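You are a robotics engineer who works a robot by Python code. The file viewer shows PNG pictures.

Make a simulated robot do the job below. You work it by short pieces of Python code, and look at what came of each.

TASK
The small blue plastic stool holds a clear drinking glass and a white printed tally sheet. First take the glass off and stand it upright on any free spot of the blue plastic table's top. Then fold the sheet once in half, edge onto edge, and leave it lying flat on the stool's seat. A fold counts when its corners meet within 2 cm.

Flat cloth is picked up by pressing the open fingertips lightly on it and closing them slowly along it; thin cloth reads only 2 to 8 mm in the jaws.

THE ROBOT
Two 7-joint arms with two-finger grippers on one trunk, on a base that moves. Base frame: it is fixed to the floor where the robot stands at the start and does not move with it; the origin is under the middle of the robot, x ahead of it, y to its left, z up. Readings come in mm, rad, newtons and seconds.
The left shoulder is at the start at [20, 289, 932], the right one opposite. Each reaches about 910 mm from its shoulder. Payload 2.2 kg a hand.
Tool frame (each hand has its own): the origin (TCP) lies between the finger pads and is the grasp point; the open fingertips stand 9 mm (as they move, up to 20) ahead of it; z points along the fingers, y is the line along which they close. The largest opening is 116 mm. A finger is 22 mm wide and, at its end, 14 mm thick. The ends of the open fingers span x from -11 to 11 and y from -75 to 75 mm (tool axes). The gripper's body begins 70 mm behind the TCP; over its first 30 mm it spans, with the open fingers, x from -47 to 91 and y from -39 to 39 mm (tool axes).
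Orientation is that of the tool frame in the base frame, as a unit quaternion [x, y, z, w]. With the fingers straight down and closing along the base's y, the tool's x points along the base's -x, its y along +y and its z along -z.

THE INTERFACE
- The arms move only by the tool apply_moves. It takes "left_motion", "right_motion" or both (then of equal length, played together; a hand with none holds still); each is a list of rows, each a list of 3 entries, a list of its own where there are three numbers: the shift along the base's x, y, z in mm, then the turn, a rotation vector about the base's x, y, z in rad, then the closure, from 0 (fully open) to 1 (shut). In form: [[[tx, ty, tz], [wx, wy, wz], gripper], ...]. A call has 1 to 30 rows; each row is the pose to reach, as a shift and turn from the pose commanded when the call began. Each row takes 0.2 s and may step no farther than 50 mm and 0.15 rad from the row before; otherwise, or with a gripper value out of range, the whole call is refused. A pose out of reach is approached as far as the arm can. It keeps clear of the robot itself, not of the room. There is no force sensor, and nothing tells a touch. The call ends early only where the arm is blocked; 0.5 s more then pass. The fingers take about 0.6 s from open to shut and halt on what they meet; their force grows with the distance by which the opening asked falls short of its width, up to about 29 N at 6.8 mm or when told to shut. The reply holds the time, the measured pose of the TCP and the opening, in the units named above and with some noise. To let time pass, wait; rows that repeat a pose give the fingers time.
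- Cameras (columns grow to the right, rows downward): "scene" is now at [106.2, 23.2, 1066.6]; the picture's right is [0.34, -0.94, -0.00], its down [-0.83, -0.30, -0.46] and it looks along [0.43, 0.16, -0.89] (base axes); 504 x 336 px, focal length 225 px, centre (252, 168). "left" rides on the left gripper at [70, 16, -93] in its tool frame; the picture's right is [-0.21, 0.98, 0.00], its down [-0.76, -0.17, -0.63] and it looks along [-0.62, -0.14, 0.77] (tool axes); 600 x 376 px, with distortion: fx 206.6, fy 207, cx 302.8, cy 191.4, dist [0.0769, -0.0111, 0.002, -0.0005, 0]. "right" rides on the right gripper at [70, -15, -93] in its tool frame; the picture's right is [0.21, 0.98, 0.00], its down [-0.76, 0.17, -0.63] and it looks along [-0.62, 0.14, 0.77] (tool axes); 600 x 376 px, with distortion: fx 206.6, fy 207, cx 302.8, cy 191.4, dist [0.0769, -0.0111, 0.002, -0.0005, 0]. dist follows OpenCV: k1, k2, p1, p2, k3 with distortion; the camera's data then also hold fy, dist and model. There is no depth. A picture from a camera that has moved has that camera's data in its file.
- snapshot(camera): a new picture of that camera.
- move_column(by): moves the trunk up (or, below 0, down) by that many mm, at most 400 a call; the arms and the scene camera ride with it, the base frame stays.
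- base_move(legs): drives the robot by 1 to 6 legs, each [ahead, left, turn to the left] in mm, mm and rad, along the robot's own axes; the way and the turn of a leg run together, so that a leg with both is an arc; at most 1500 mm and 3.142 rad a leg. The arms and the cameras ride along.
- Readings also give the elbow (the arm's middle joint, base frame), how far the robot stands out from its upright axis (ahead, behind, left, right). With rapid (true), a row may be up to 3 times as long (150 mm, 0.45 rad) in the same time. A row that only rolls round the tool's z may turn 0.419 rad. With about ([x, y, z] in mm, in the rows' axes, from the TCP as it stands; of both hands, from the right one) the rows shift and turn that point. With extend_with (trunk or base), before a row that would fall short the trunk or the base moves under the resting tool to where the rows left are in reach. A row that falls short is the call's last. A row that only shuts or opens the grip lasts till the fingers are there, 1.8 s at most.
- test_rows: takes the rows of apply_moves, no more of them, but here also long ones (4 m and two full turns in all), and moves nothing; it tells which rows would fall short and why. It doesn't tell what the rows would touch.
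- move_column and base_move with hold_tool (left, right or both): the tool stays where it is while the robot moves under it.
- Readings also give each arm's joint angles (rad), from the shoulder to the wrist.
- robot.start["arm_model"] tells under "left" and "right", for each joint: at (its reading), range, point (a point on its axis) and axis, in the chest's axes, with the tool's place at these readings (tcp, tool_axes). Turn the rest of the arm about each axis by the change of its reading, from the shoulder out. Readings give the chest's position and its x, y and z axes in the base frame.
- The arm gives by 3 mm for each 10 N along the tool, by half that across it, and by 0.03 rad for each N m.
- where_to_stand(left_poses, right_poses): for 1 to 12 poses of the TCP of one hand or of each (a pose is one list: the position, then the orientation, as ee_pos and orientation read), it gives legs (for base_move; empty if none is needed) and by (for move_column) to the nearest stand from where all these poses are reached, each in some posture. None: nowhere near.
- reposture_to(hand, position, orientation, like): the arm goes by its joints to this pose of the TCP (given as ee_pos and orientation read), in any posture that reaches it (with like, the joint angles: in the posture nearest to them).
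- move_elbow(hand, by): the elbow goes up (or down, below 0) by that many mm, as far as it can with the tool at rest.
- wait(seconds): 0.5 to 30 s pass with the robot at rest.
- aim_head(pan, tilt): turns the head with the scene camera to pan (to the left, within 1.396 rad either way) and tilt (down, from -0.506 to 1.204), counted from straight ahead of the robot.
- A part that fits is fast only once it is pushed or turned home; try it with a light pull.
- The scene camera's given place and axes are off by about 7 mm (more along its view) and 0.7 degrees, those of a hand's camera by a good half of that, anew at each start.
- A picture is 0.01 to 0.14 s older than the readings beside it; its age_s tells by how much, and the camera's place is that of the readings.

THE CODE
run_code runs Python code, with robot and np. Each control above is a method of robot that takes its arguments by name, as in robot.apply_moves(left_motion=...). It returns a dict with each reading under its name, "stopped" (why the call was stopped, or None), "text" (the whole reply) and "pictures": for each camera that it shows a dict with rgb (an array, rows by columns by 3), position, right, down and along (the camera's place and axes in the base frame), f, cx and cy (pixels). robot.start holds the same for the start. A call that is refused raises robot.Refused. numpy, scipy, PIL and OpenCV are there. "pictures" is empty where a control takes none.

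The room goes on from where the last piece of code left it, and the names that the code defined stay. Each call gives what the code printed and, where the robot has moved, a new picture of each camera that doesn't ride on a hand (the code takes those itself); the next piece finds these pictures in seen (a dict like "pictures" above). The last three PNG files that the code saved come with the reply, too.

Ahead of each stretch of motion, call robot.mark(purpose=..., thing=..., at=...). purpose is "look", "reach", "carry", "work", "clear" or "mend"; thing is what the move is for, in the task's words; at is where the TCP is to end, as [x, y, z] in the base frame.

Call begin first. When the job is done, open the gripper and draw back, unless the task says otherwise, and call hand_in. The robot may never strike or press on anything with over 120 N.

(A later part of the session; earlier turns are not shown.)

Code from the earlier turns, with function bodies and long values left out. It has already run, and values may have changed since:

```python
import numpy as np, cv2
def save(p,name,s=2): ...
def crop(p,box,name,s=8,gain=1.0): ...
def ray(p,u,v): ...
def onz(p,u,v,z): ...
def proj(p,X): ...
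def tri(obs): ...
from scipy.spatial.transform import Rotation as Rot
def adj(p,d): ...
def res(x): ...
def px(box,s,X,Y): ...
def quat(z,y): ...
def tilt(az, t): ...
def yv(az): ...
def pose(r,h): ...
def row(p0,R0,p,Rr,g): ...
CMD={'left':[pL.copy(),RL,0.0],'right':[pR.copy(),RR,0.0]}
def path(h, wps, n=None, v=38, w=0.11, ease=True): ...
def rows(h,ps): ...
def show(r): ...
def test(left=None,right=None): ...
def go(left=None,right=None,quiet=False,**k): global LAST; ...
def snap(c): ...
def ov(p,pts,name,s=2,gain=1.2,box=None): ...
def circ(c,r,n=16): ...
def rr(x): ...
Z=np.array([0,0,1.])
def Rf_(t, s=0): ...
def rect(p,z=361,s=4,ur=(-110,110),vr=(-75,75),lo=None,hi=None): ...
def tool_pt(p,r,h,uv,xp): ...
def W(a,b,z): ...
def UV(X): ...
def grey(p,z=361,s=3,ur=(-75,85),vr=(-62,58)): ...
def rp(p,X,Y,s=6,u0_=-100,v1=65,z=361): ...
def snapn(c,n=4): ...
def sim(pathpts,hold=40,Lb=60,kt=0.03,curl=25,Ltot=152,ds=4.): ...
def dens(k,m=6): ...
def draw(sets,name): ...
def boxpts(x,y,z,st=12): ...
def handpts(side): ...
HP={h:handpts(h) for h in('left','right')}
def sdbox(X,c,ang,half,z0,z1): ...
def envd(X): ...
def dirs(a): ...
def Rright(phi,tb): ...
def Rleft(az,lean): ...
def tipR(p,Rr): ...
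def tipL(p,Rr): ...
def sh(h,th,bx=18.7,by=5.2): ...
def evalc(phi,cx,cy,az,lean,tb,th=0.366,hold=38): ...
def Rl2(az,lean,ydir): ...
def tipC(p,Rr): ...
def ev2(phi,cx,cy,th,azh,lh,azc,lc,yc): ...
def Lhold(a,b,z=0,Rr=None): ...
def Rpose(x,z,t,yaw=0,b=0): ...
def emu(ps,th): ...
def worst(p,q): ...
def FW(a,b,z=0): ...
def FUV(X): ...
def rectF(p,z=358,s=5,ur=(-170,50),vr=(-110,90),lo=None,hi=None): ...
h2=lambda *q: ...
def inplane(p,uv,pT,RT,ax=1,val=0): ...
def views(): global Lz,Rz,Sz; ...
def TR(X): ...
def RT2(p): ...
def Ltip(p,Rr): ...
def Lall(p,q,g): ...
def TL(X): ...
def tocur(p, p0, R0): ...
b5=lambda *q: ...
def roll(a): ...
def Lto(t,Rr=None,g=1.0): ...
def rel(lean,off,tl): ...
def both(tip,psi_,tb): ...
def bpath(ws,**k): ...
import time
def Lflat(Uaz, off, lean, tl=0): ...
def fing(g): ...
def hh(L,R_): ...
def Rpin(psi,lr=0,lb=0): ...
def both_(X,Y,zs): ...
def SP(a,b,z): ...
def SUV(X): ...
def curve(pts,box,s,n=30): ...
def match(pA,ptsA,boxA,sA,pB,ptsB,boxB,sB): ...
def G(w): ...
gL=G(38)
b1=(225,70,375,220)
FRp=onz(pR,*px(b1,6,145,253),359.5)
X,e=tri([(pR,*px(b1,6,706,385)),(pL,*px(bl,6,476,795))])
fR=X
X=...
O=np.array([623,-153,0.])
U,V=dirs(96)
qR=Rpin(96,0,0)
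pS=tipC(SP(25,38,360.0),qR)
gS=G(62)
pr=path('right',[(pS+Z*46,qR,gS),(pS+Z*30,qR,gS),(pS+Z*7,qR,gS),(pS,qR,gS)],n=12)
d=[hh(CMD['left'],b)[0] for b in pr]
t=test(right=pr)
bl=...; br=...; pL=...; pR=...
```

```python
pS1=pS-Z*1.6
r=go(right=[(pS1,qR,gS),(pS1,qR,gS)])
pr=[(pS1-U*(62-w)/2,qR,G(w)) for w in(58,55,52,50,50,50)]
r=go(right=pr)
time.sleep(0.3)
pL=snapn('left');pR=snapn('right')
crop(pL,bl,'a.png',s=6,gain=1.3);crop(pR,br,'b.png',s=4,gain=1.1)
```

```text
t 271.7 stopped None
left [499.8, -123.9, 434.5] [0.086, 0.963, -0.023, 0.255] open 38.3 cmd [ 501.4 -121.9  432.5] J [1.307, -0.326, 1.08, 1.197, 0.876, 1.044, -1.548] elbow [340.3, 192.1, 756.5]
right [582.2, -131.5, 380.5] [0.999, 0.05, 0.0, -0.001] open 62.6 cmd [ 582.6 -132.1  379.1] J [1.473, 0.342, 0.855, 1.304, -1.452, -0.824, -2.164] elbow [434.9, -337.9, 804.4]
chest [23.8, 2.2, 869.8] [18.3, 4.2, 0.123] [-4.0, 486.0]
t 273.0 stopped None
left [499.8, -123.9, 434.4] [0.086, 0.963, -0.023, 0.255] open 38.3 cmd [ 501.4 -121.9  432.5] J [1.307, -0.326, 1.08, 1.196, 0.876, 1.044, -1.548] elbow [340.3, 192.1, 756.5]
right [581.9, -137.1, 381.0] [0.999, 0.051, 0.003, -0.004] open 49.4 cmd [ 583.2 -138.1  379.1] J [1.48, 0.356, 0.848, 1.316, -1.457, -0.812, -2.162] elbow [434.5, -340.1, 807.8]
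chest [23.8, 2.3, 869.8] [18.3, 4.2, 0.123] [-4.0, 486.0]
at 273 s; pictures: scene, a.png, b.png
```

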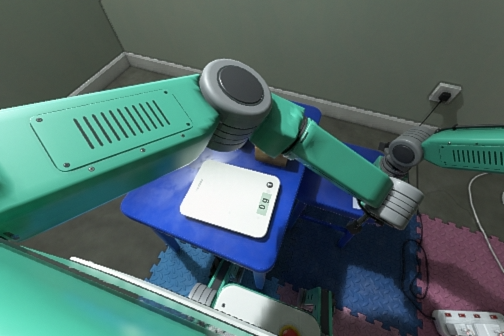

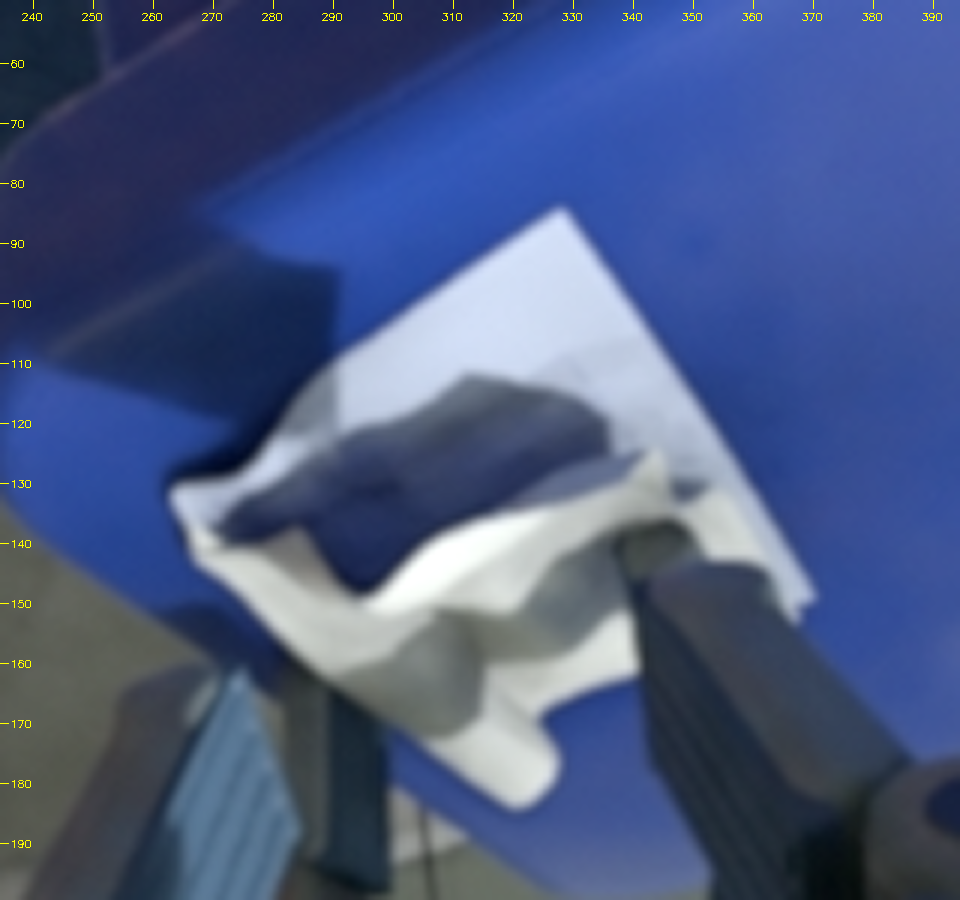

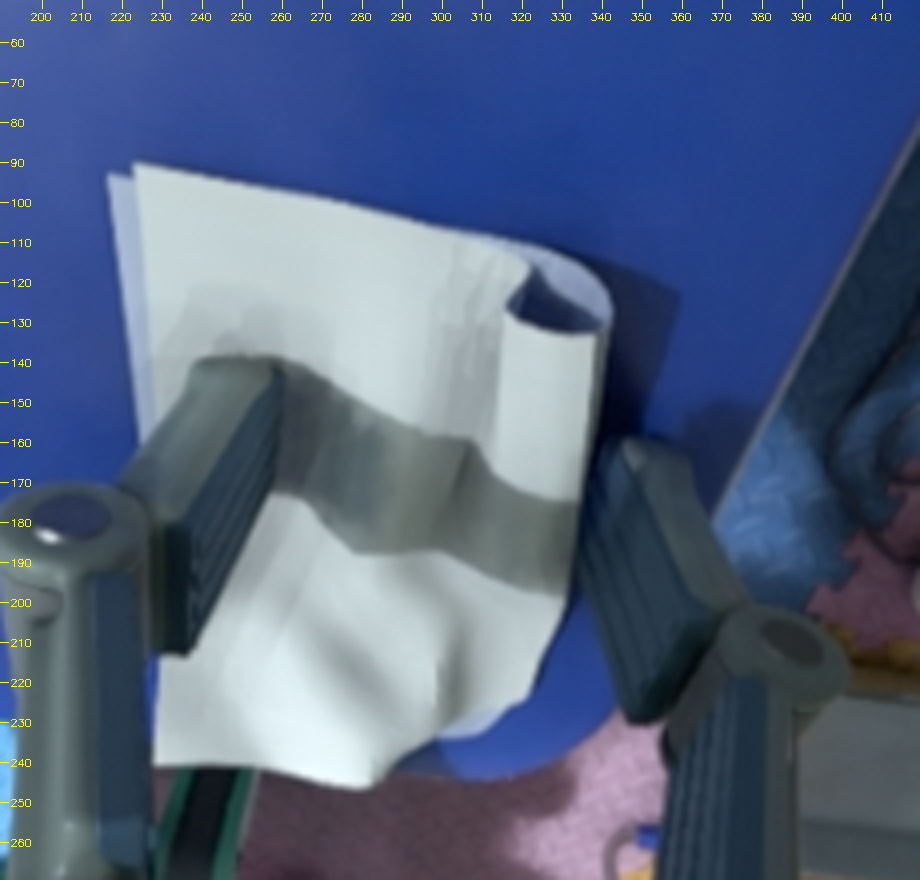

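```python
p0=CMD['right'][0]; pH=tipC(SP(22,24,412),qR)
robot.mark(purpose='clear',thing='tally sheet',at=pH.round().tolist())
pr=[(p0+Z*4,qR,G(50)),(p0+Z*7-U*2,qR,G(58)),(p0+Z*10-U*3,qR,G(60)),(p0+Z*16-U*3,qR,G(60))]
CMDs=CMD['right']; CMD['right']=list(pr[-1]); pr2=path('right',[(p0+Z*34-U*2,qR,G(60)),(pH,qR,G(60))],n=4); CMD['right']=CMDs
r=go(right=pr+pr2)
time.sleep(1.5)
pL=snapn('left');pR=snapn('right')
bl=(235,50,395,200);br=(215,80,375,250)
crop(pL,bl,'a.png',s=6,gain=1.3);crop(pR,br,'b.png',s=6,gain=1.1)
```

```text
t 275.8 stopped None
left [499.9, -123.9, 434.3] [0.086, 0.963, -0.023, 0.255] open 38.3 cmd [ 501.4 -121.9  432.5] J [1.319, -0.323, 1.089, 1.213, 0.883, 1.052, -1.546] elbow [338.3, 193.6, 756.1]
right [596.6, -132.5, 433.8] [0.999, 0.05, -0.001, -0.001] open 60.4 cmd [ 596.8 -133.6  432.7] J [1.588, 0.379, 0.866, 1.37, -1.388, -0.888, -2.192] elbow [436.6, -346.8, 838.6]
chest [23.8, 2.2, 863.5] [18.3, 4.2, 0.123] [-4.0, 486.0]
at 276 s; pictures: scene, a.png, b.png
```

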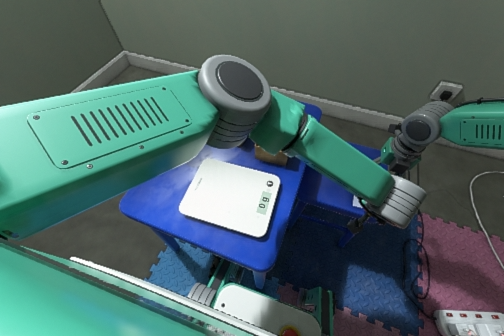

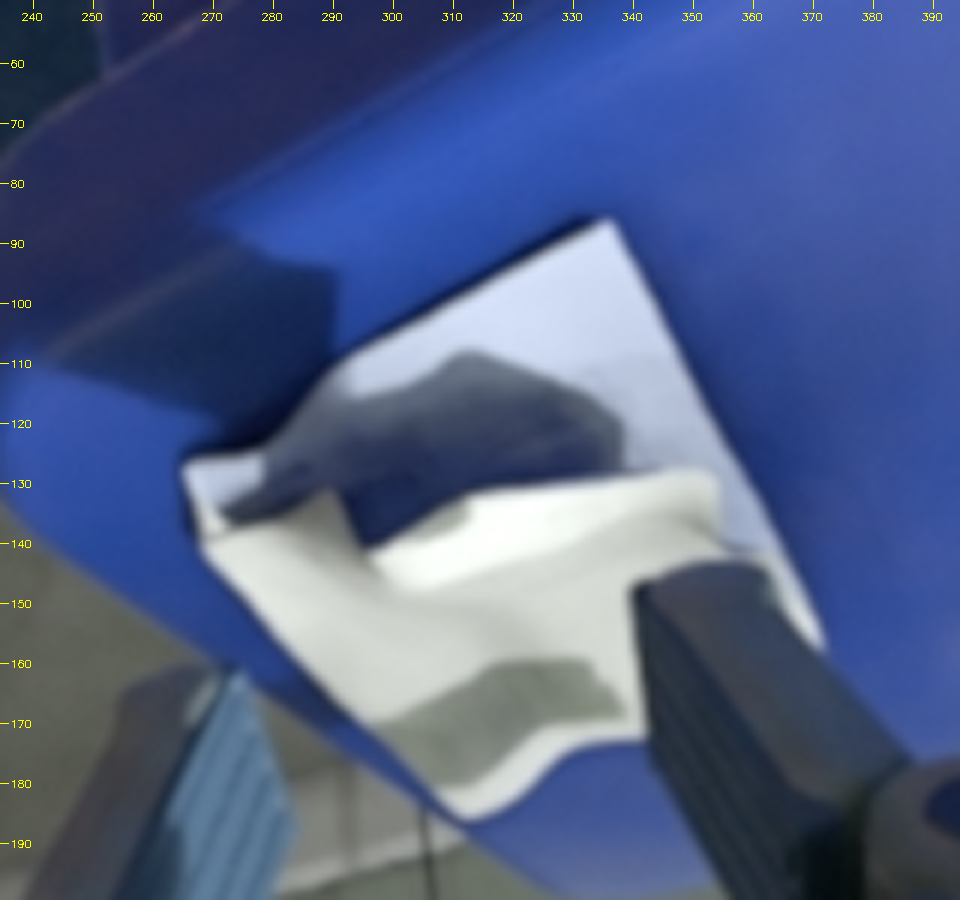

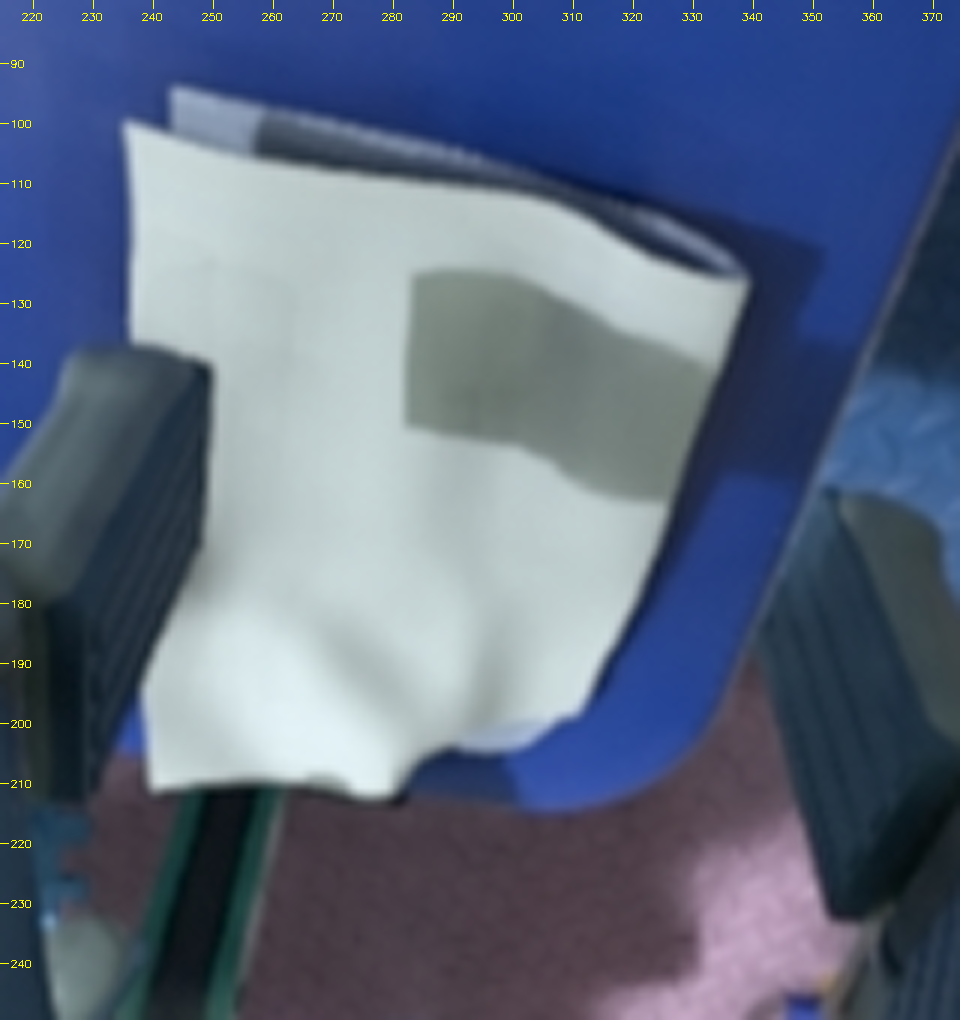

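```python
FRp=onz(pR,*px(br,6,170,86),359.5); print('FR',SUV(FRp))
X,e=tri([(pR,*px(br,6,752,281)),(pL,*px(bl,6,462,820))]); print('foldR',SUV(X),e); fR=X
for z in(365,370,375,380,385): 
    X=onz(pR,*px(br,6,122,120),z); print(SUV(X),np.linalg.norm(X-fR).round(1),np.linalg.norm(X-FRp).round(1),((proj(pL,X)-bl[:2]+.5)*6).round())
print('FL',[SUV(onz(pL,*px(bl,6,612,216),z)) for z in(362,367,372)])
print('flapL',SUV(tri([(pR,*px(br,6,150,795)),(pL,*px(bl,6,712,472))])[0]),'ridge',SUV(tri([(pR,*px(br,6,398,795)),(pL,*px(bl,6,368,548))])[0]))
for o in match(pR,[(752,281),(690,272),(620,240),(550,200),(450,185),(350,170)],br,6,pL,[(462,820),(505,805),(550,760),(590,742),(645,738)],bl,6): print('right',o)
for o in match(pR,[(752,281),(715,380),(690,460),(660,560),(620,650),(585,712)],br,6,pL,[(462,820),(380,740),(300,655),(205,550),(182,462)],bl,6): print('fold',o)
for X,Y in[(205,548),(182,462),(222,512),(335,490),(368,548),(470,492)]: print((X,Y),[(SUV(onz(pL,*px(bl,6,X,Y),z)).tolist(),((proj(pR,onz(pL,*px(bl,6,X,Y),z))-br[:2]+.5)*6).round().tolist()) for z in(370,378,386)])
```

```text
FR [ 70.7   5.4 359.5]
foldR [ -0.7   4.1 384.7] [0.2, 0.2]
[ 75.1   8.8 365. ] 78.5 7.8 [820. 600.]
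[ 73.9   7.1 370. ] 76.1 11.1 [821. 630.]
[ 72.7   5.4 375. ] 74.0 15.6 [822. 661.]
[ 71.4   3.7 380. ] 72.3 20.6 [822. 691.]
[ 70.2   2.  385. ] 70.9 25.7 [823. 722.]
FL [array([ 68.2, 105.5, 362. ]), array([ 68.9, 110.2, 367. ]), array([ 69.7, 115. , 372. ])]
flapL [ 67.8  95.7 392.4] ridge [ 27.6  95.6 384.9]
right ((752, 281), [-0.7, 4.1, 384.7], 0.2)
right ((690, 272), [6.4, 4.7, 384.5], 0.1)
right ((620, 240), [14.7, 4.2, 380.7], 0.1)
right ((550, 200), [23.4, 2.9, 376.3], 0.0)
right ((450, 185), [35.1, 3.2, 377.6], 0.1)
right ((350, 170), [42.8, 4.4, 379.4], 3.8)
fold ((752, 281), [-1.0, 4.3, 384.0], 0.0)
fold ((715, 380), [-1.0, 17.9, 382.1], 0.0)
fold ((690, 460), [-2.2, 31.3, 378.7], 0.0)
fold ((660, 560), [-4.7, 52.2, 371.5], 0.0)
fold ((620, 650), [-3.8, 71.8, 369.1], 0.0)
fold ((585, 712), [-1.0, 84.2, 371.0], 0.0)
(205, 548) [([-0.6, 90.4, 370.0], [574.0, 735.0]), ([5.6, 99.7, 378.0], [526.0, 801.0]), ([11.8, 109.0, 386.0], [478.0, 869.0])]
(182, 462) [([7.9, 107.3, 370.0], [504.0, 797.0]), ([13.5, 115.4, 378.0], [463.0, 857.0]), ([19.1, 123.4, 386.0], [421.0, 918.0])]
(222, 512) [([6.3, 95.9, 370.0], [527.0, 752.0]), ([12.0, 104.7, 378.0], [483.0, 816.0]), ([17.7, 113.6, 386.0], [438.0, 882.0])]
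(335, 490) [([21.8, 91.0, 370.0], [442.0, 716.0]), ([26.4, 100.2, 378.0], [403.0, 785.0]), ([31.0, 109.5, 386.0], [363.0, 854.0])]
(368, 548) [([19.2, 76.6, 370.0], [474.0, 653.0]), ([23.9, 86.9, 378.0], [431.0, 728.0]), ([28.7, 97.1, 386.0], [387.0, 804.0])]
(470, 492) [([37.4, 79.7, 370.0], [358.0, 648.0]), ([40.9, 89.8, 378.0], [322.0, 724.0]), ([44.3, 99.8, 386.0], [287.0, 801.0])]
at 276 s; pictures: none, as the robot has not moved
```

```python
T=SP(11,28,376.5); gP=G(20)
pLw=np.array([445,-80,470.]); qLw=Rpin(250,35,0)
for psi,lb in((96,48),(90,48),(86,48),(86,52),(90,42)):
    qP=Rpin(psi,0,lb); pP=tipR(T,qP); back=-qP.apply([0,0,1])
    pr=path('right',[(pP+back*42+Z*8,qP,gP),(pP+back*26,qP,gP),(pP,qP,gP)])
    pl=path('left',[(pLw,qLw,gL)],n=len(pr))
    print(psi,lb,pP.round(),Lall(pP,qP,gP)[-32:,2].min().round(1),(qP.apply(HP['right'])+pP)[:,2].min().round(1),len(pr),test(pl,pr)[:200])
print(worst(pLw,qLw))
```

```text
96 48 [ 596. -160.  390.] 361.1 370.5 12 right hand would fall short: row 11, 12 (row 11: joint 7 at its end (1 is at the shoulder); short by 20.0 mm and 0.017 rad; another posture of the arm reaches the last pose; with extend_with the robot
90 48 [ 594. -160.  390.] 361.1 370.5 12 every row is in reach
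86 48 [ 593. -160.  390.] 361.1 370.5 12 every row is in reach
86 52 [ 593. -161.  389.] 359.9 366.8 13 every row is in reach
90 42 [ 594. -159.  392.] 363.0 376.1 11 every row is in reach
(58, array([ 94.,  36., -78.]), array([343.,  -5., 480.]))
at 276 s; pictures: scene
```

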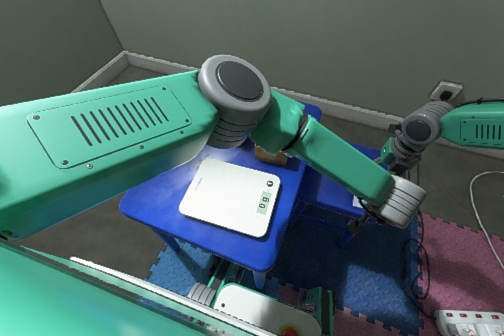

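```python
qP=Rpin(90,0,48); pP=tipR(T,qP); back=-qP.apply([0,0,1])
robot.mark(purpose='reach',thing='tally sheet',at=pP.round().tolist())
pr=path('right',[(pP+back*46+Z*6,Rpin(92,0,34),G(26)),(pP+back*28,qP,gP)],v=20,w=0.1)
pl=path('left',[(np.array([455,-88,462.]),Rpin(252,33,0),gL)],n=len(pr))
print([round(Lall(*b)[-32:,2].min()) for b in pr],min(hh(a,b)[0] for a,b in zip(pl,pr)),worst(*pl[-1][:2]),test(pl,pr))
r=go(pl,pr)
time.sleep(0.5)
pL=snapn('left');pR=snapn('right')
bl=(215,90,365,240);br=(130,50,370,260)
crop(pL,bl,'a.png',s=6,gain=1.3);crop(pR,br,'b.png',s=4,gain=1.1)
```

```text
[413, 410, 407, 404, 402, 400, 398, 396, 389, 383, 380] 42.7 (69, array([ 94.,  36., -78.]), array([351., -16., 476.])) every row is in reach
t 279.8 stopped None
left [455.3, -89.6, 461.9] [0.151, 0.948, -0.041, 0.278] open 38.3 cmd [455. -88. 462.] J [1.426, -0.185, 1.061, 1.588, 0.752, 1.096, -1.426] elbow [359.6, 242.2, 789.6]
right [593.4, -181.0, 408.4] [0.913, -0.003, -0.001, -0.408] open 20.2 cmd [ 594. -181.  409.] J [0.82, 0.768, 1.915, 1.243, -1.107, -0.901, -3.021] elbow [316.4, -482.7, 672.0]
chest [23.6, 1.8, 863.1] [18.3, 4.2, 0.123] [2.0, 492.0]
at 280 s; pictures: scene, a.png, b.png
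```

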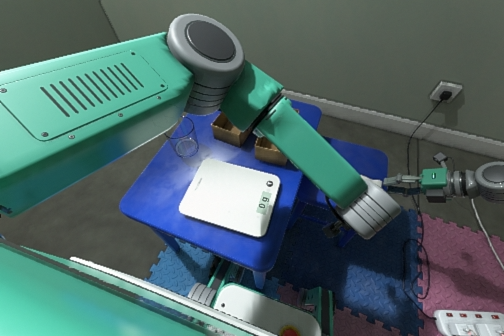

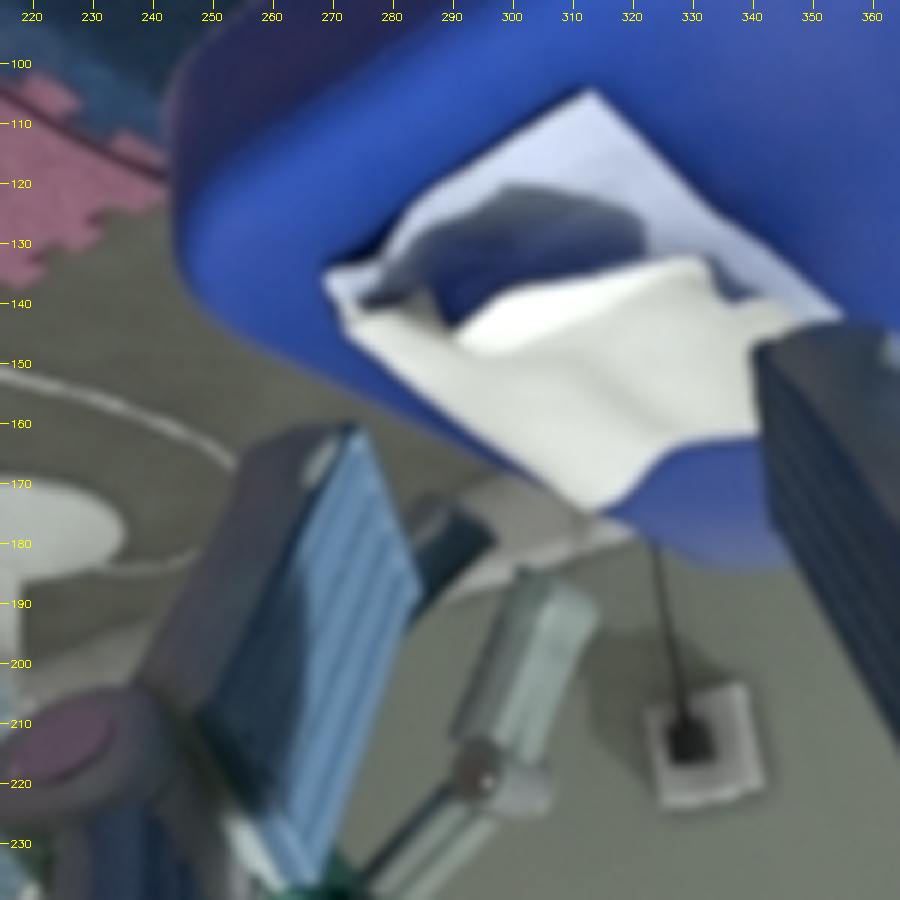

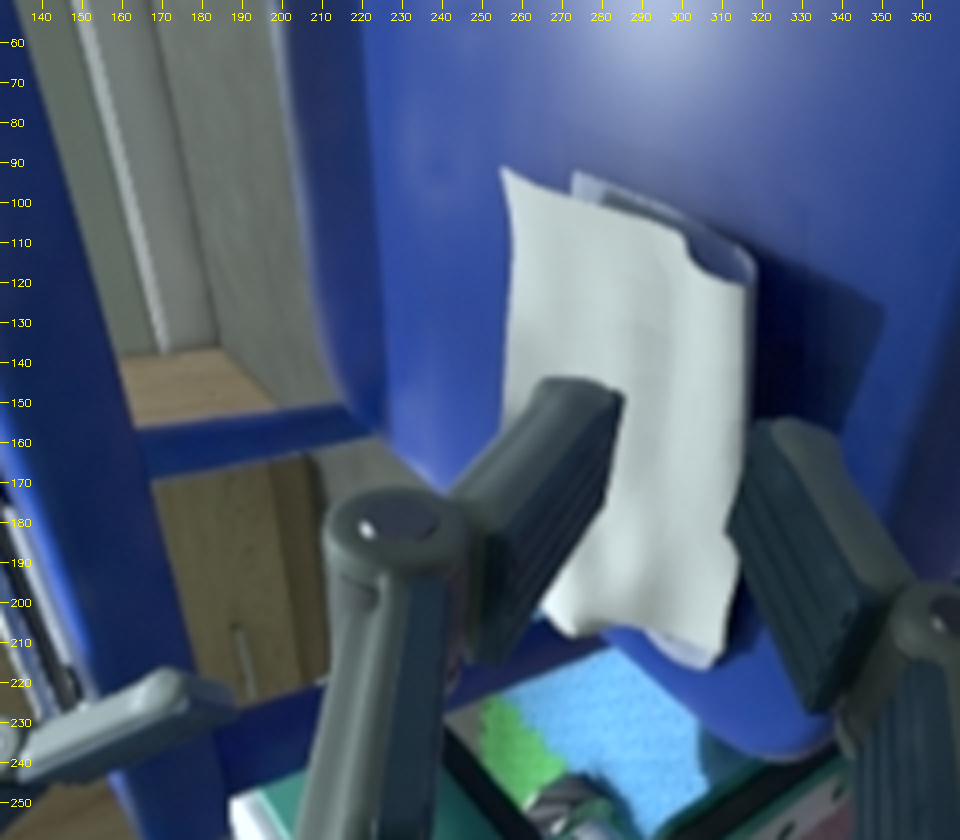

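```python
X,e=tri([(pR,*px(br,4,744,287)),(pL,*px(bl,6,597,513))]); print('foldR',SUV(X),e, qP.inv().apply(X-pP).round(1))
for o in match(pR,[(744,287),(743,350),(742,420),(735,490)],br,4,pL,[(597,513),(520,460),(440,400),(350,335)],bl,6): print('fold',o, qP.inv().apply(SP(*o[1])-pP).round(1))
for X_,Y_ in[(757,268),(750,250),(725,238),(690,222),(640,200)]:
    o,d=ray(pR,*px(br,4,X_,Y_)); t=(4-(o-O)@V)/(d@V); P=o+d*t; print('lower edge',SUV(P),qP.inv().apply(P-pP).round(1))
for X_,Y_ in[(720,282),(695,268),(685,238),(640,218),(570,196),(503,167)]:
    o,d=ray(pR,*px(br,4,X_,Y_)); t=(4-(o-O)@V)/(d@V); P=o+d*t; print('flap edge',SUV(P),qP.inv().apply(P-pP).round(1))
print('FR',SUV(onz(pR,*px(br,4,574,171),359.5)))
```

```text
foldR [  0.4   3.7 384.3] [4.0, 4.0] [25.3 -0.4  9.3]
fold ((744, 287), [-0.8, 6.4, 381.0], 0.2) [22.7  3.  10.4]
fold ((743, 350), [-1.4, 16.9, 379.1], 0.1) [12.3  5.5 10.5]
fold ((742, 420), [-2.2, 30.0, 376.6], 0.1) [-0.6  8.8 10.5]
fold ((735, 490), [-1.9, 45.0, 374.6], 0.1) [-15.6  11.2  10.9]
lower edge [ -0.6   4.  378.2] [25.1  4.8 12.7]
lower edge [  7.6   4.  371.4] [24.2  4.4 23.3]
lower edge [ 14.6   4.  370.5] [23.5  0.4 29. ]
lower edge [ 24.6   4.  369.7] [22.4 -5.7 37. ]
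lower edge [ 39.7   4.  369. ] [ 20.9 -15.2  48.6]
flap edge [ -4.2   4.  390. ] [25.5 -1.6  2.1]
flap edge [  2.4   4.  389. ] [24.8 -5.3  7.6]
flap edge [ 16.3   4.  378.5] [23.3 -6.7 24.9]
flap edge [ 28.6   4.  378.2] [ 22.  -14.7  34.2]
flap edge [ 43.9   4.  382.4] [ 20.4 -27.9  42.7]
flap edge [ 65.4   4.  382.9] [ 18.2 -42.6  58.3]
FR [ 73.8   6.6 359.5]
at 280 s; pictures: none, as the robot has not moved
```

```python
gP=G(23); qP=Rpin(89,0,48); pP=tipR(SP(10,25,377.2),qP)
robot.mark(purpose='reach',thing='tally sheet',at=pP.round().tolist())
pr=path('right',[(tipR(SP(-12,26,382),qP),qP,gP),(tipR(SP(-5,25,377.4),qP),qP,gP),(pP,qP,gP)],v=7)
print([round(Lall(*b)[-32:,2].min(),1) for b in pr],test(right=pr))
r=go(right=pr)
time.sleep(0.3)
pL=snapn('left');pR=snapn('right')
bl=(215,90,365,240);br=(190,50,370,260)
crop(pL,bl,'a.png',s=6,gain=1.3);crop(pR,br,'b.png',s=5,gain=1.1)
```

```text
[np.float64(376.9), np.float64(371.7), np.float64(366.3), np.float64(362.2), np.float64(360.8), np.float64(360.7), np.float64(360.7), np.float64(360.7)] every row is in reach
t 281.7 stopped None
left [455.5, -89.4, 461.8] [0.151, 0.948, -0.041, 0.278] open 38.3 cmd [455. -88. 462.] J [1.428, -0.185, 1.061, 1.588, 0.752, 1.096, -1.426] elbow [359.6, 242.2, 789.6]
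right [597.5, -160.5, 390.5] [0.914, -0.011, 0.003, -0.406] open 23.3 cmd [ 596.8 -160.9  390.9] J [0.761, 0.698, 2.002, 1.203, -1.206, -0.902, -2.986] elbow [315.3, -462.4, 646.2]
chest [23.6, 2.0, 862.6] [18.3, 4.2, 0.123] [2.0, 492.0]
at 282 s; pictures: scene, a.png, b.png
```

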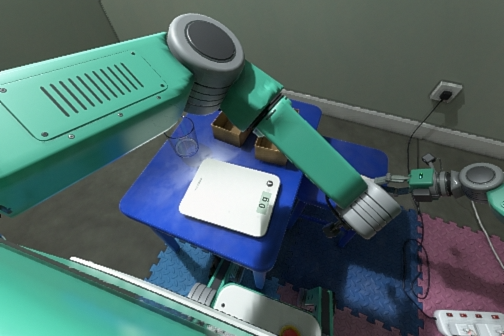

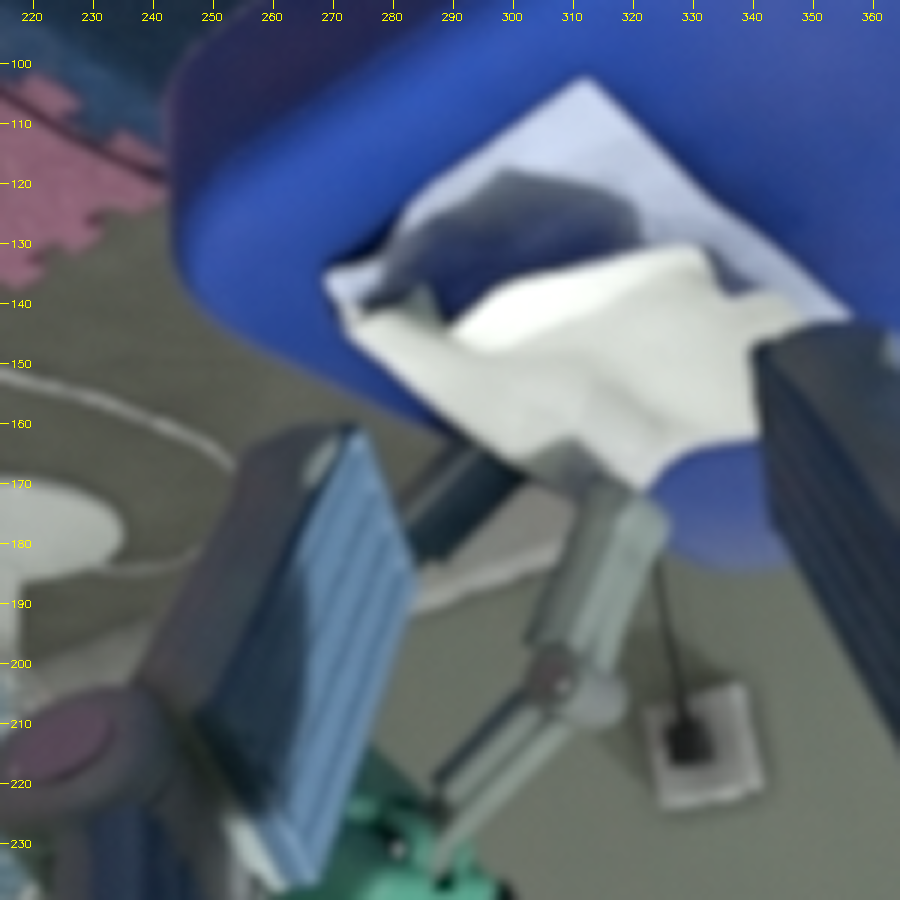

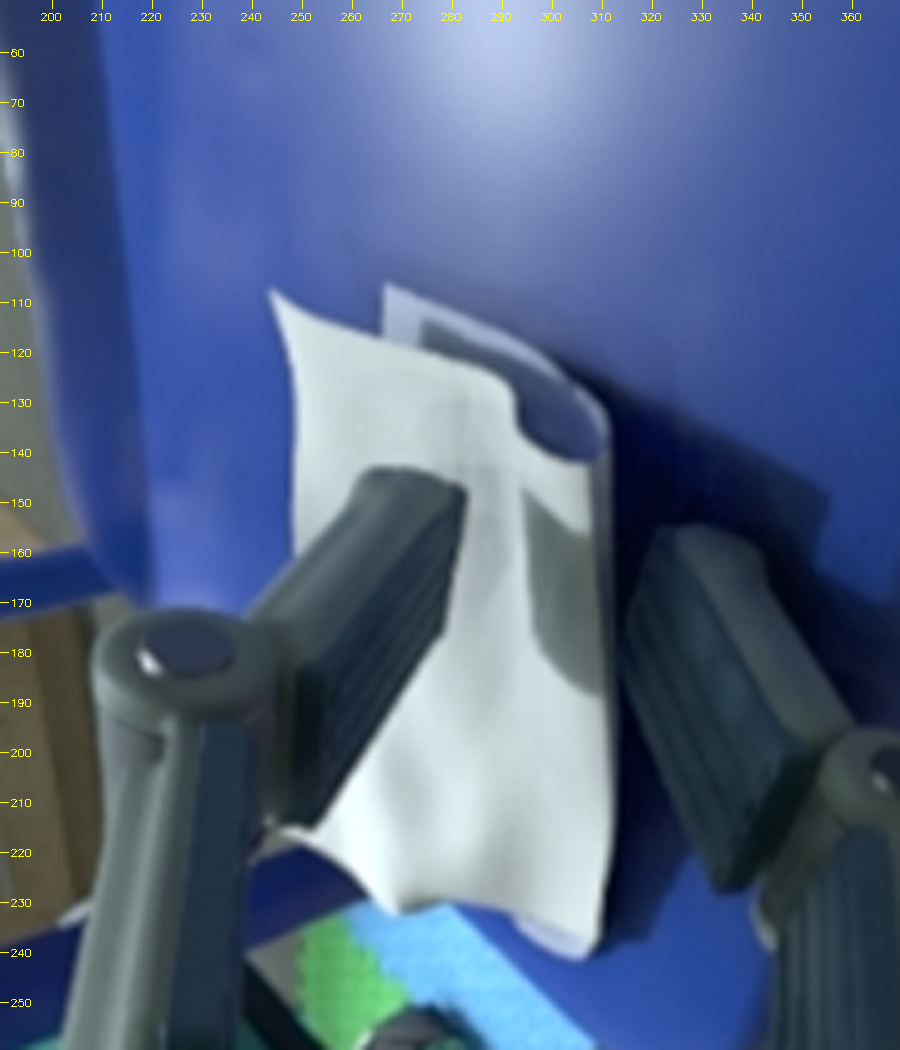

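```python
for X_,Y_ in[(592,462),(607,410),(525,430),(512,385)]:
    o,d=ray(pR,*px(br,5,X_,Y_)); t=(4-(o-O)@V)/(d@V); P=o+d*t; print(SUV(P),qP.inv().apply(P-pP).round(1))
for o in match(pR,[(597,700),(603,780),(600,860)],br,5,pL,[(540,482),(440,402),(350,335)],bl,6): print('fold',o, qP.inv().apply(SP(*o[1])-pP).round(1))
print(SUV(onz(pR,*px(br,5,385,283),359.5)))
```

```text
[ -6.8   4.  389.6] [22.9  0.2  1.7]
[  4.3   4.  376.4] [21.5  2.6 18.7]
[  3.1   4.  390. ] [21.7 -6.6  8.7]
[ 15.3   4.  381.3] [20.2 -8.3 23.5]
fold ((597, 700), [-1.7, 40.1, 376.7], 0.1) [-13.6   9.4  10.8]
fold ((603, 780), [-2.3, 54.9, 372.9], 0.1) [-28.2  13.8  11.6]
fold ((600, 860), [-2.4, 71.1, 370.3], 0.1) [-44.2  17.1  11.8]
[ 71.7   7.5 359.5]
at 282 s; pictures: none, as the robot has not moved
```

```python
pP2=tipR(SP(12.5,25,377.2),qP)
r=go(right=[(pP2,qP,gP),(pP2,qP,G(14)),(pP2,qP,G(6)),(pP2,qP,1.0),(pP2,qP,1.0)])
def Rfl(psi,lb,az=269): return Rot.from_rotvec(np.cross(Z,dirs(az)[0])*np.radians(lb))*Rright(psi,0)
top=SP(42,25,462)
robot.mark(purpose='carry',thing='tally sheet',at=tipR(top,Rfl(75,10)).round().tolist())
if r['right_opening']>0.5:
    pr=path('right',[(tipR(SP(17,25,398),Rfl(88,42)),Rfl(88,42),1.0),(tipR(SP(33,25,440),Rfl(85,24)),Rfl(85,24),1.0),(tipR(top,Rfl(75,10)),Rfl(75,10),1.0)],v=14,w=0.08)
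    print(min(hh(CMD['left'],b)[0] for b in pr),test(right=pr))
    r=go(right=pr)
time.sleep(1)
pL=snapn('left');pR=snapn('right')
ov(pL,[],'a.png',s=2);crop(pR,(190,50,400,260),'b.png',s=4,gain=1.1)
```

```text
t 284.1 stopped None
left [455.5, -89.5, 461.8] [0.151, 0.948, -0.041, 0.278] open 38.3 cmd [455. -88. 462.] J [1.428, -0.185, 1.061, 1.588, 0.752, 1.096, -1.426] elbow [359.6, 242.2, 789.6]
right [596.5, -157.4, 391.4] [0.913, -0.012, 0.002, -0.407] open 1.6 cmd [ 596.6 -158.4  390.9] J [0.763, 0.693, 2.0, 1.201, -1.204, -0.904, -2.983] elbow [316.8, -464.1, 647.3]
chest [23.6, 2.0, 862.6] [18.3, 4.2, 0.123] [2.0, 492.0]
95.7 every row is in reach
t 287.1 stopped None
left [455.5, -89.5, 461.7] [0.151, 0.948, -0.041, 0.278] open 38.3 cmd [455. -88. 462.] J [1.428, -0.187, 1.061, 1.587, 0.754, 1.098, -1.426] elbow [359.6, 242.2, 789.6]
right [593.7, -118.2, 482.4] [0.987, -0.134, -0.008, -0.086] open 1.2 cmd [ 593.7 -117.4  482.2] J [1.182, 0.6, 1.677, 1.496, -1.799, -1.281, -1.864] elbow [393.5, -422.6, 737.6]
chest [24.3, 2.7, 862.5] [18.3, 4.2, 0.123] [2.0, 492.0]
at 288 s; pictures: scene, a.png, b.png
```

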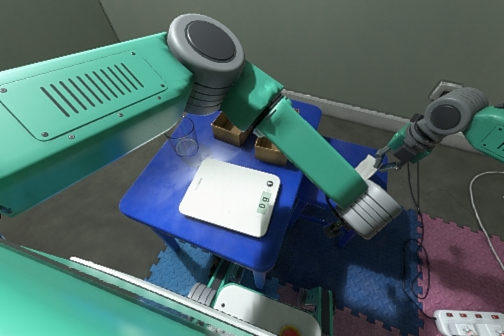

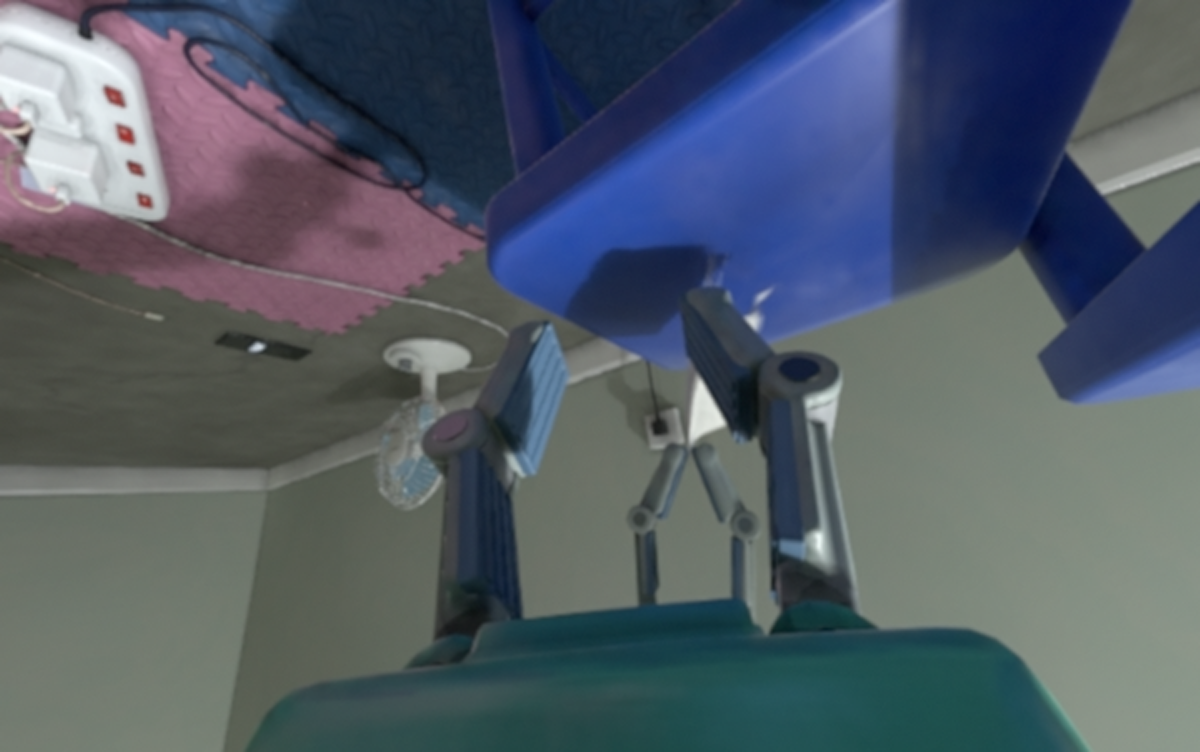

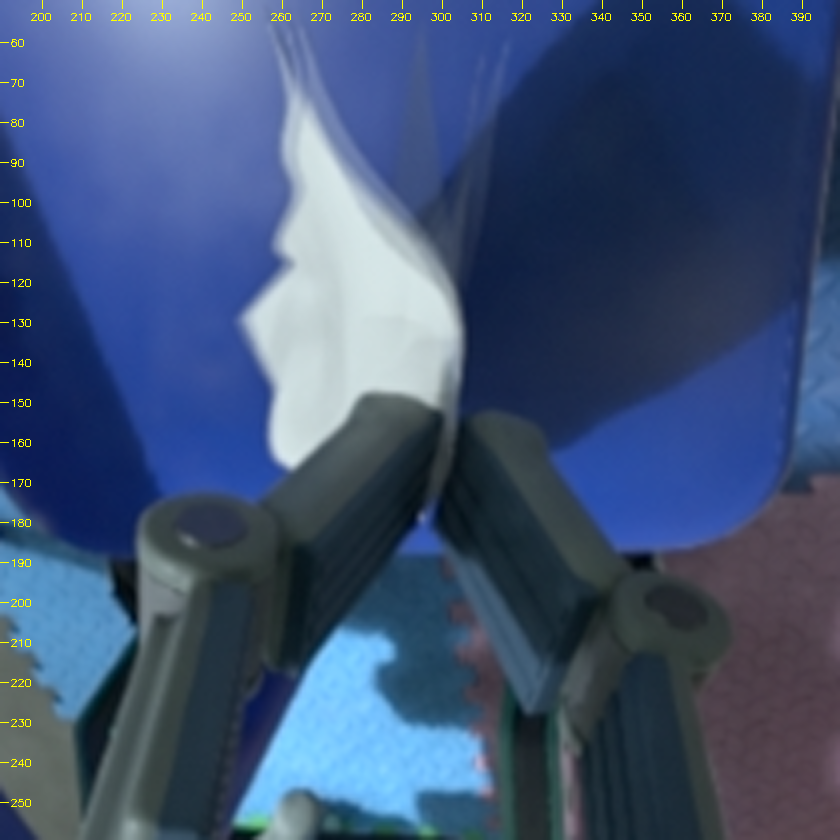

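```python
robot.mark(purpose='carry',thing='tally sheet',at=[578,-125,468])
w=[([590,-112,464],Rfl(30,10)),([586,-110,464],Rfl(-20,14)),([582,-108,462],Rfl(-65,26)),([578,-106,456],Rfl(-88,48)),([578,-106,452],Rfl(-88,58))]
pr=path('right',[(tipR(a,b),b,1.0) for a,b in w],v=20,w=0.138)
print(len(pr),min(hh(CMD['left'],b)[0] for b in pr),test(right=pr))
if len(pr)<=30 and test(right=pr).startswith('every'):
    r=go(right=pr)
    time.sleep(2)
    pL=snapn('left');pR=snapn('right');sc=snapn('scene')
    ov(pL,[],'a.png',s=2);ov(pR,[],'b.png',s=2)
```

```text
28 72.3 every row is in reach
time: 292.5
left_ee_pos: [455.6, -89.4, 461.8]
left_orientation: [0.151, 0.948, -0.041, 0.278]
left_opening: 38.3
left_joint angles: [1.426, -0.187, 1.059, 1.585, 0.752, 1.096, -1.426]
left_elbow: [359.6, 242.2, 789.6]
right_ee_pos: [585.5, -114.9, 481.2]
right_orientation: [-0.548, 0.827, 0.108, 0.066]
right_opening: 2.0
right_joint angles: [1.07, 0.62, 1.826, 1.52, -1.826, -1.297, -0.208]
right_elbow: [376.9, -430.2, 710.3]
right joints allow a turn about the tool's z of: [3.316, -2.793]
trunk travel left (down, up): [1.0, 491.0]
robot x, y, heading: [18.3, 4.2, 0.123]
stands out: [597.0, 313.0, 354.0, 555.0]
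chest position: [23.1, 2.5, 865.2]
chest axes: [[0.992, 0.1261, -0.0044], [-0.1261, 0.992, 0.0024], [0.0046, -0.0019, 1.0]]
head pan, tilt: [0.349, 0.998]
stopped in row 17 (right hand): the arm was blocked; the commanded pose is now the measured one
t 292.5 stopped stopped in row 17 (right hand): the arm was blocked; the commanded pose is now the measured one
left [455.6, -89.4, 461.8] [0.151, 0.948, -0.041, 0.278] open 38.3 cmd [455. -88. 462.] J [1.426, -0.187, 1.059, 1.585, 0.752, 1.096, -1.426] elbow [359.6, 242.2, 789.6]
right [585.5, -114.9, 481.2] [-0.548, 0.827, 0.108, 0.066] open 2.0 cmd [ 577.7 -123.4  462.9] J [1.07, 0.62, 1.826, 1.52, -1.826, -1.297, -0.208] elbow [376.9, -430.2, 710.3]
chest [23.1, 2.5, 865.2] [18.3, 4.2, 0.123] [1.0, 491.0]
at 295 s; pictures: scene, a.png, b.png
```

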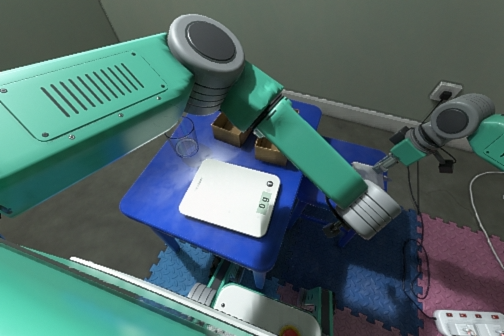

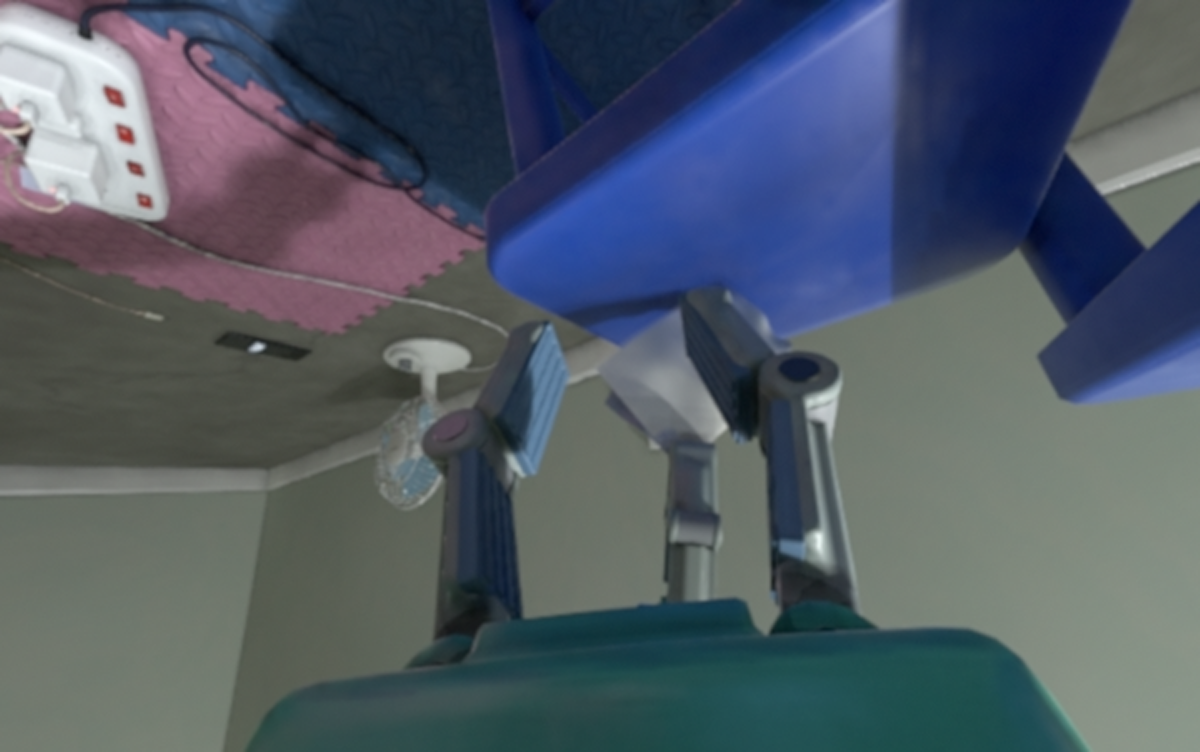

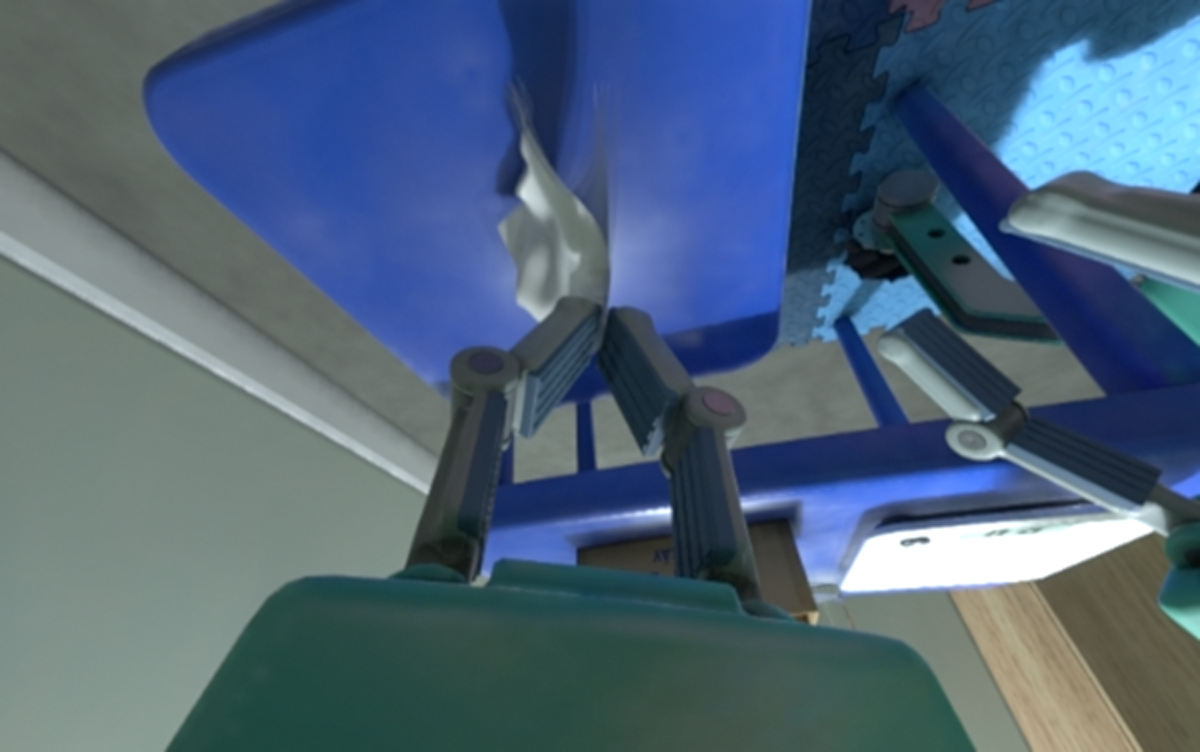

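```python
pm,qm=pose(r,'right'); CMD['right']=[pm,qm,1.0]
for i in range(13,19): 
    x=pr[i][1].apply([1,0,0]); print(i+1,pr[i][0].round(),round(np.degrees(np.arctan2(x[1],x[0]))+90),round(np.degrees((pr[i][1]*pr[i-1][1].inv()).magnitude()),1),round(np.degrees((pr[i][1]*qm.inv()).magnitude()),1))
crop(sc,(340,60,504,240),'c.png',s=6,gain=1.0)
print([ (j['range']) for j in robot.start['arm_model']['right']['joints']] if 'joints' in robot.start['arm_model']['right'] else robot.start['arm_model']['right'])
```

```text
14 [ 586. -115.  484.] -17 6.9 6.5
15 [ 586. -115.  484.] -24 6.9 0.7
16 [ 585. -115.  484.] -31 6.9 7.4
17 [ 584. -115.  483.] -38 6.9 14.3
18 [ 584. -116.  483.] -45 6.9 21.3
19 [ 583. -116.  482.] -52 6.9 28.2
{'at': [2.62236, -0.14696, 0.19356, 2.02528, 0.05253, -0.57683, 0.1967], 'range': [[-1.15192, 2.96706], [-0.40143, 2.56563], [-2.56563, 2.56563], [0.03491, 2.51327], [-2.86234, 2.86234], [-2.00713, 2.00713], [-3.00197, 3.00197]], 'point': [[16.1, -215.7, -9.1], [16.1, -288.7, -9.1], [69.4, -272.7, 84.9], [219.8, -229.5, 288.4], [303.2, -211.2, 215.9], [426.8, -186.9, 25.3], [427.2, -186.8, -29.7]], 'axis': [[0.0, -1.0, -0.0001], [0.8703, 0.0, -0.4926], [0.4872, 0.1463, 0.8609], [-0.2382, 0.9708, -0.0302], [0.541, 0.1068, -0.8342], [0.1955, -0.9807, 0.0013], [0.0074, 0.0002, -1.0]], 'slides': [False, False, False, False, False, False, False], 'tcp': [428.3, -186.8, -182.3], 'tool_axes': [[-1.0, -0.0001, -0.0074], [-0.0001, 1.0, 0.0002], [0.0074, 0.0002, -1.0]]}
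at 295 s; pictures: c.png
```

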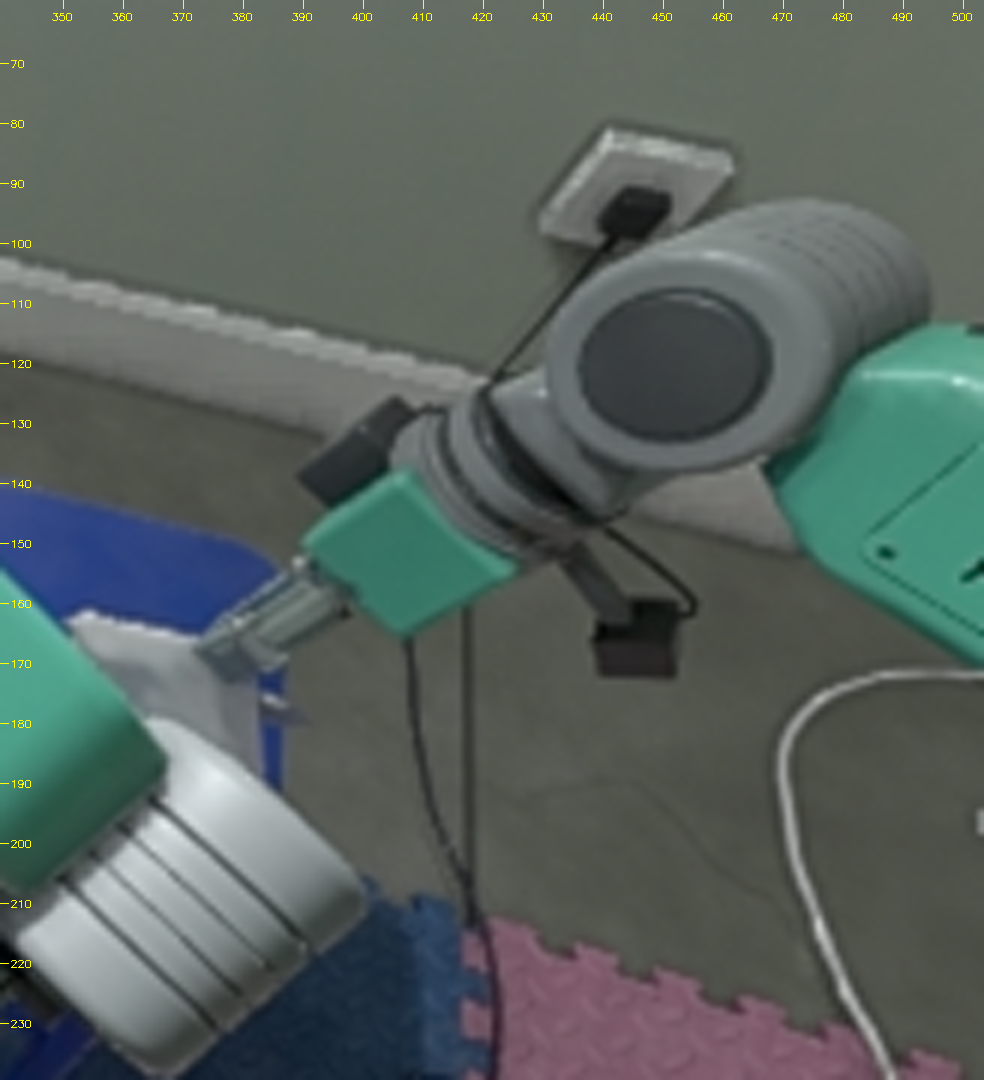

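```python
robot.mark(purpose='mend',thing='tally sheet',at=pm.round().tolist())
r=robot.move_elbow(hand='right',by=130); LAST=r; show(r)
sc=snapn('scene'); crop(sc,(340,40,504,220),'c.png',s=6,gain=1.0)
```

```text
t 296.8 stopped None
left [455.3, -89.6, 462.0] [0.151, 0.948, -0.041, 0.278] open 38.3 cmd [455. -88. 462.] J [1.428, -0.187, 1.061, 1.588, 0.754, 1.098, -1.426] elbow [359.6, 242.2, 789.6]
right [585.3, -114.9, 480.8] [-0.549, 0.826, 0.108, 0.066] open 2.0 cmd [ 585.5 -114.9  481.2] J [1.553, 0.572, 1.089, 1.522, -1.401, -0.864, -0.187] elbow [415.0, -410.7, 834.8]
chest [22.6, 0.6, 862.7] [18.3, 4.2, 0.123] [1.0, 491.0]
at 297 s; pictures: scene, c.png
```

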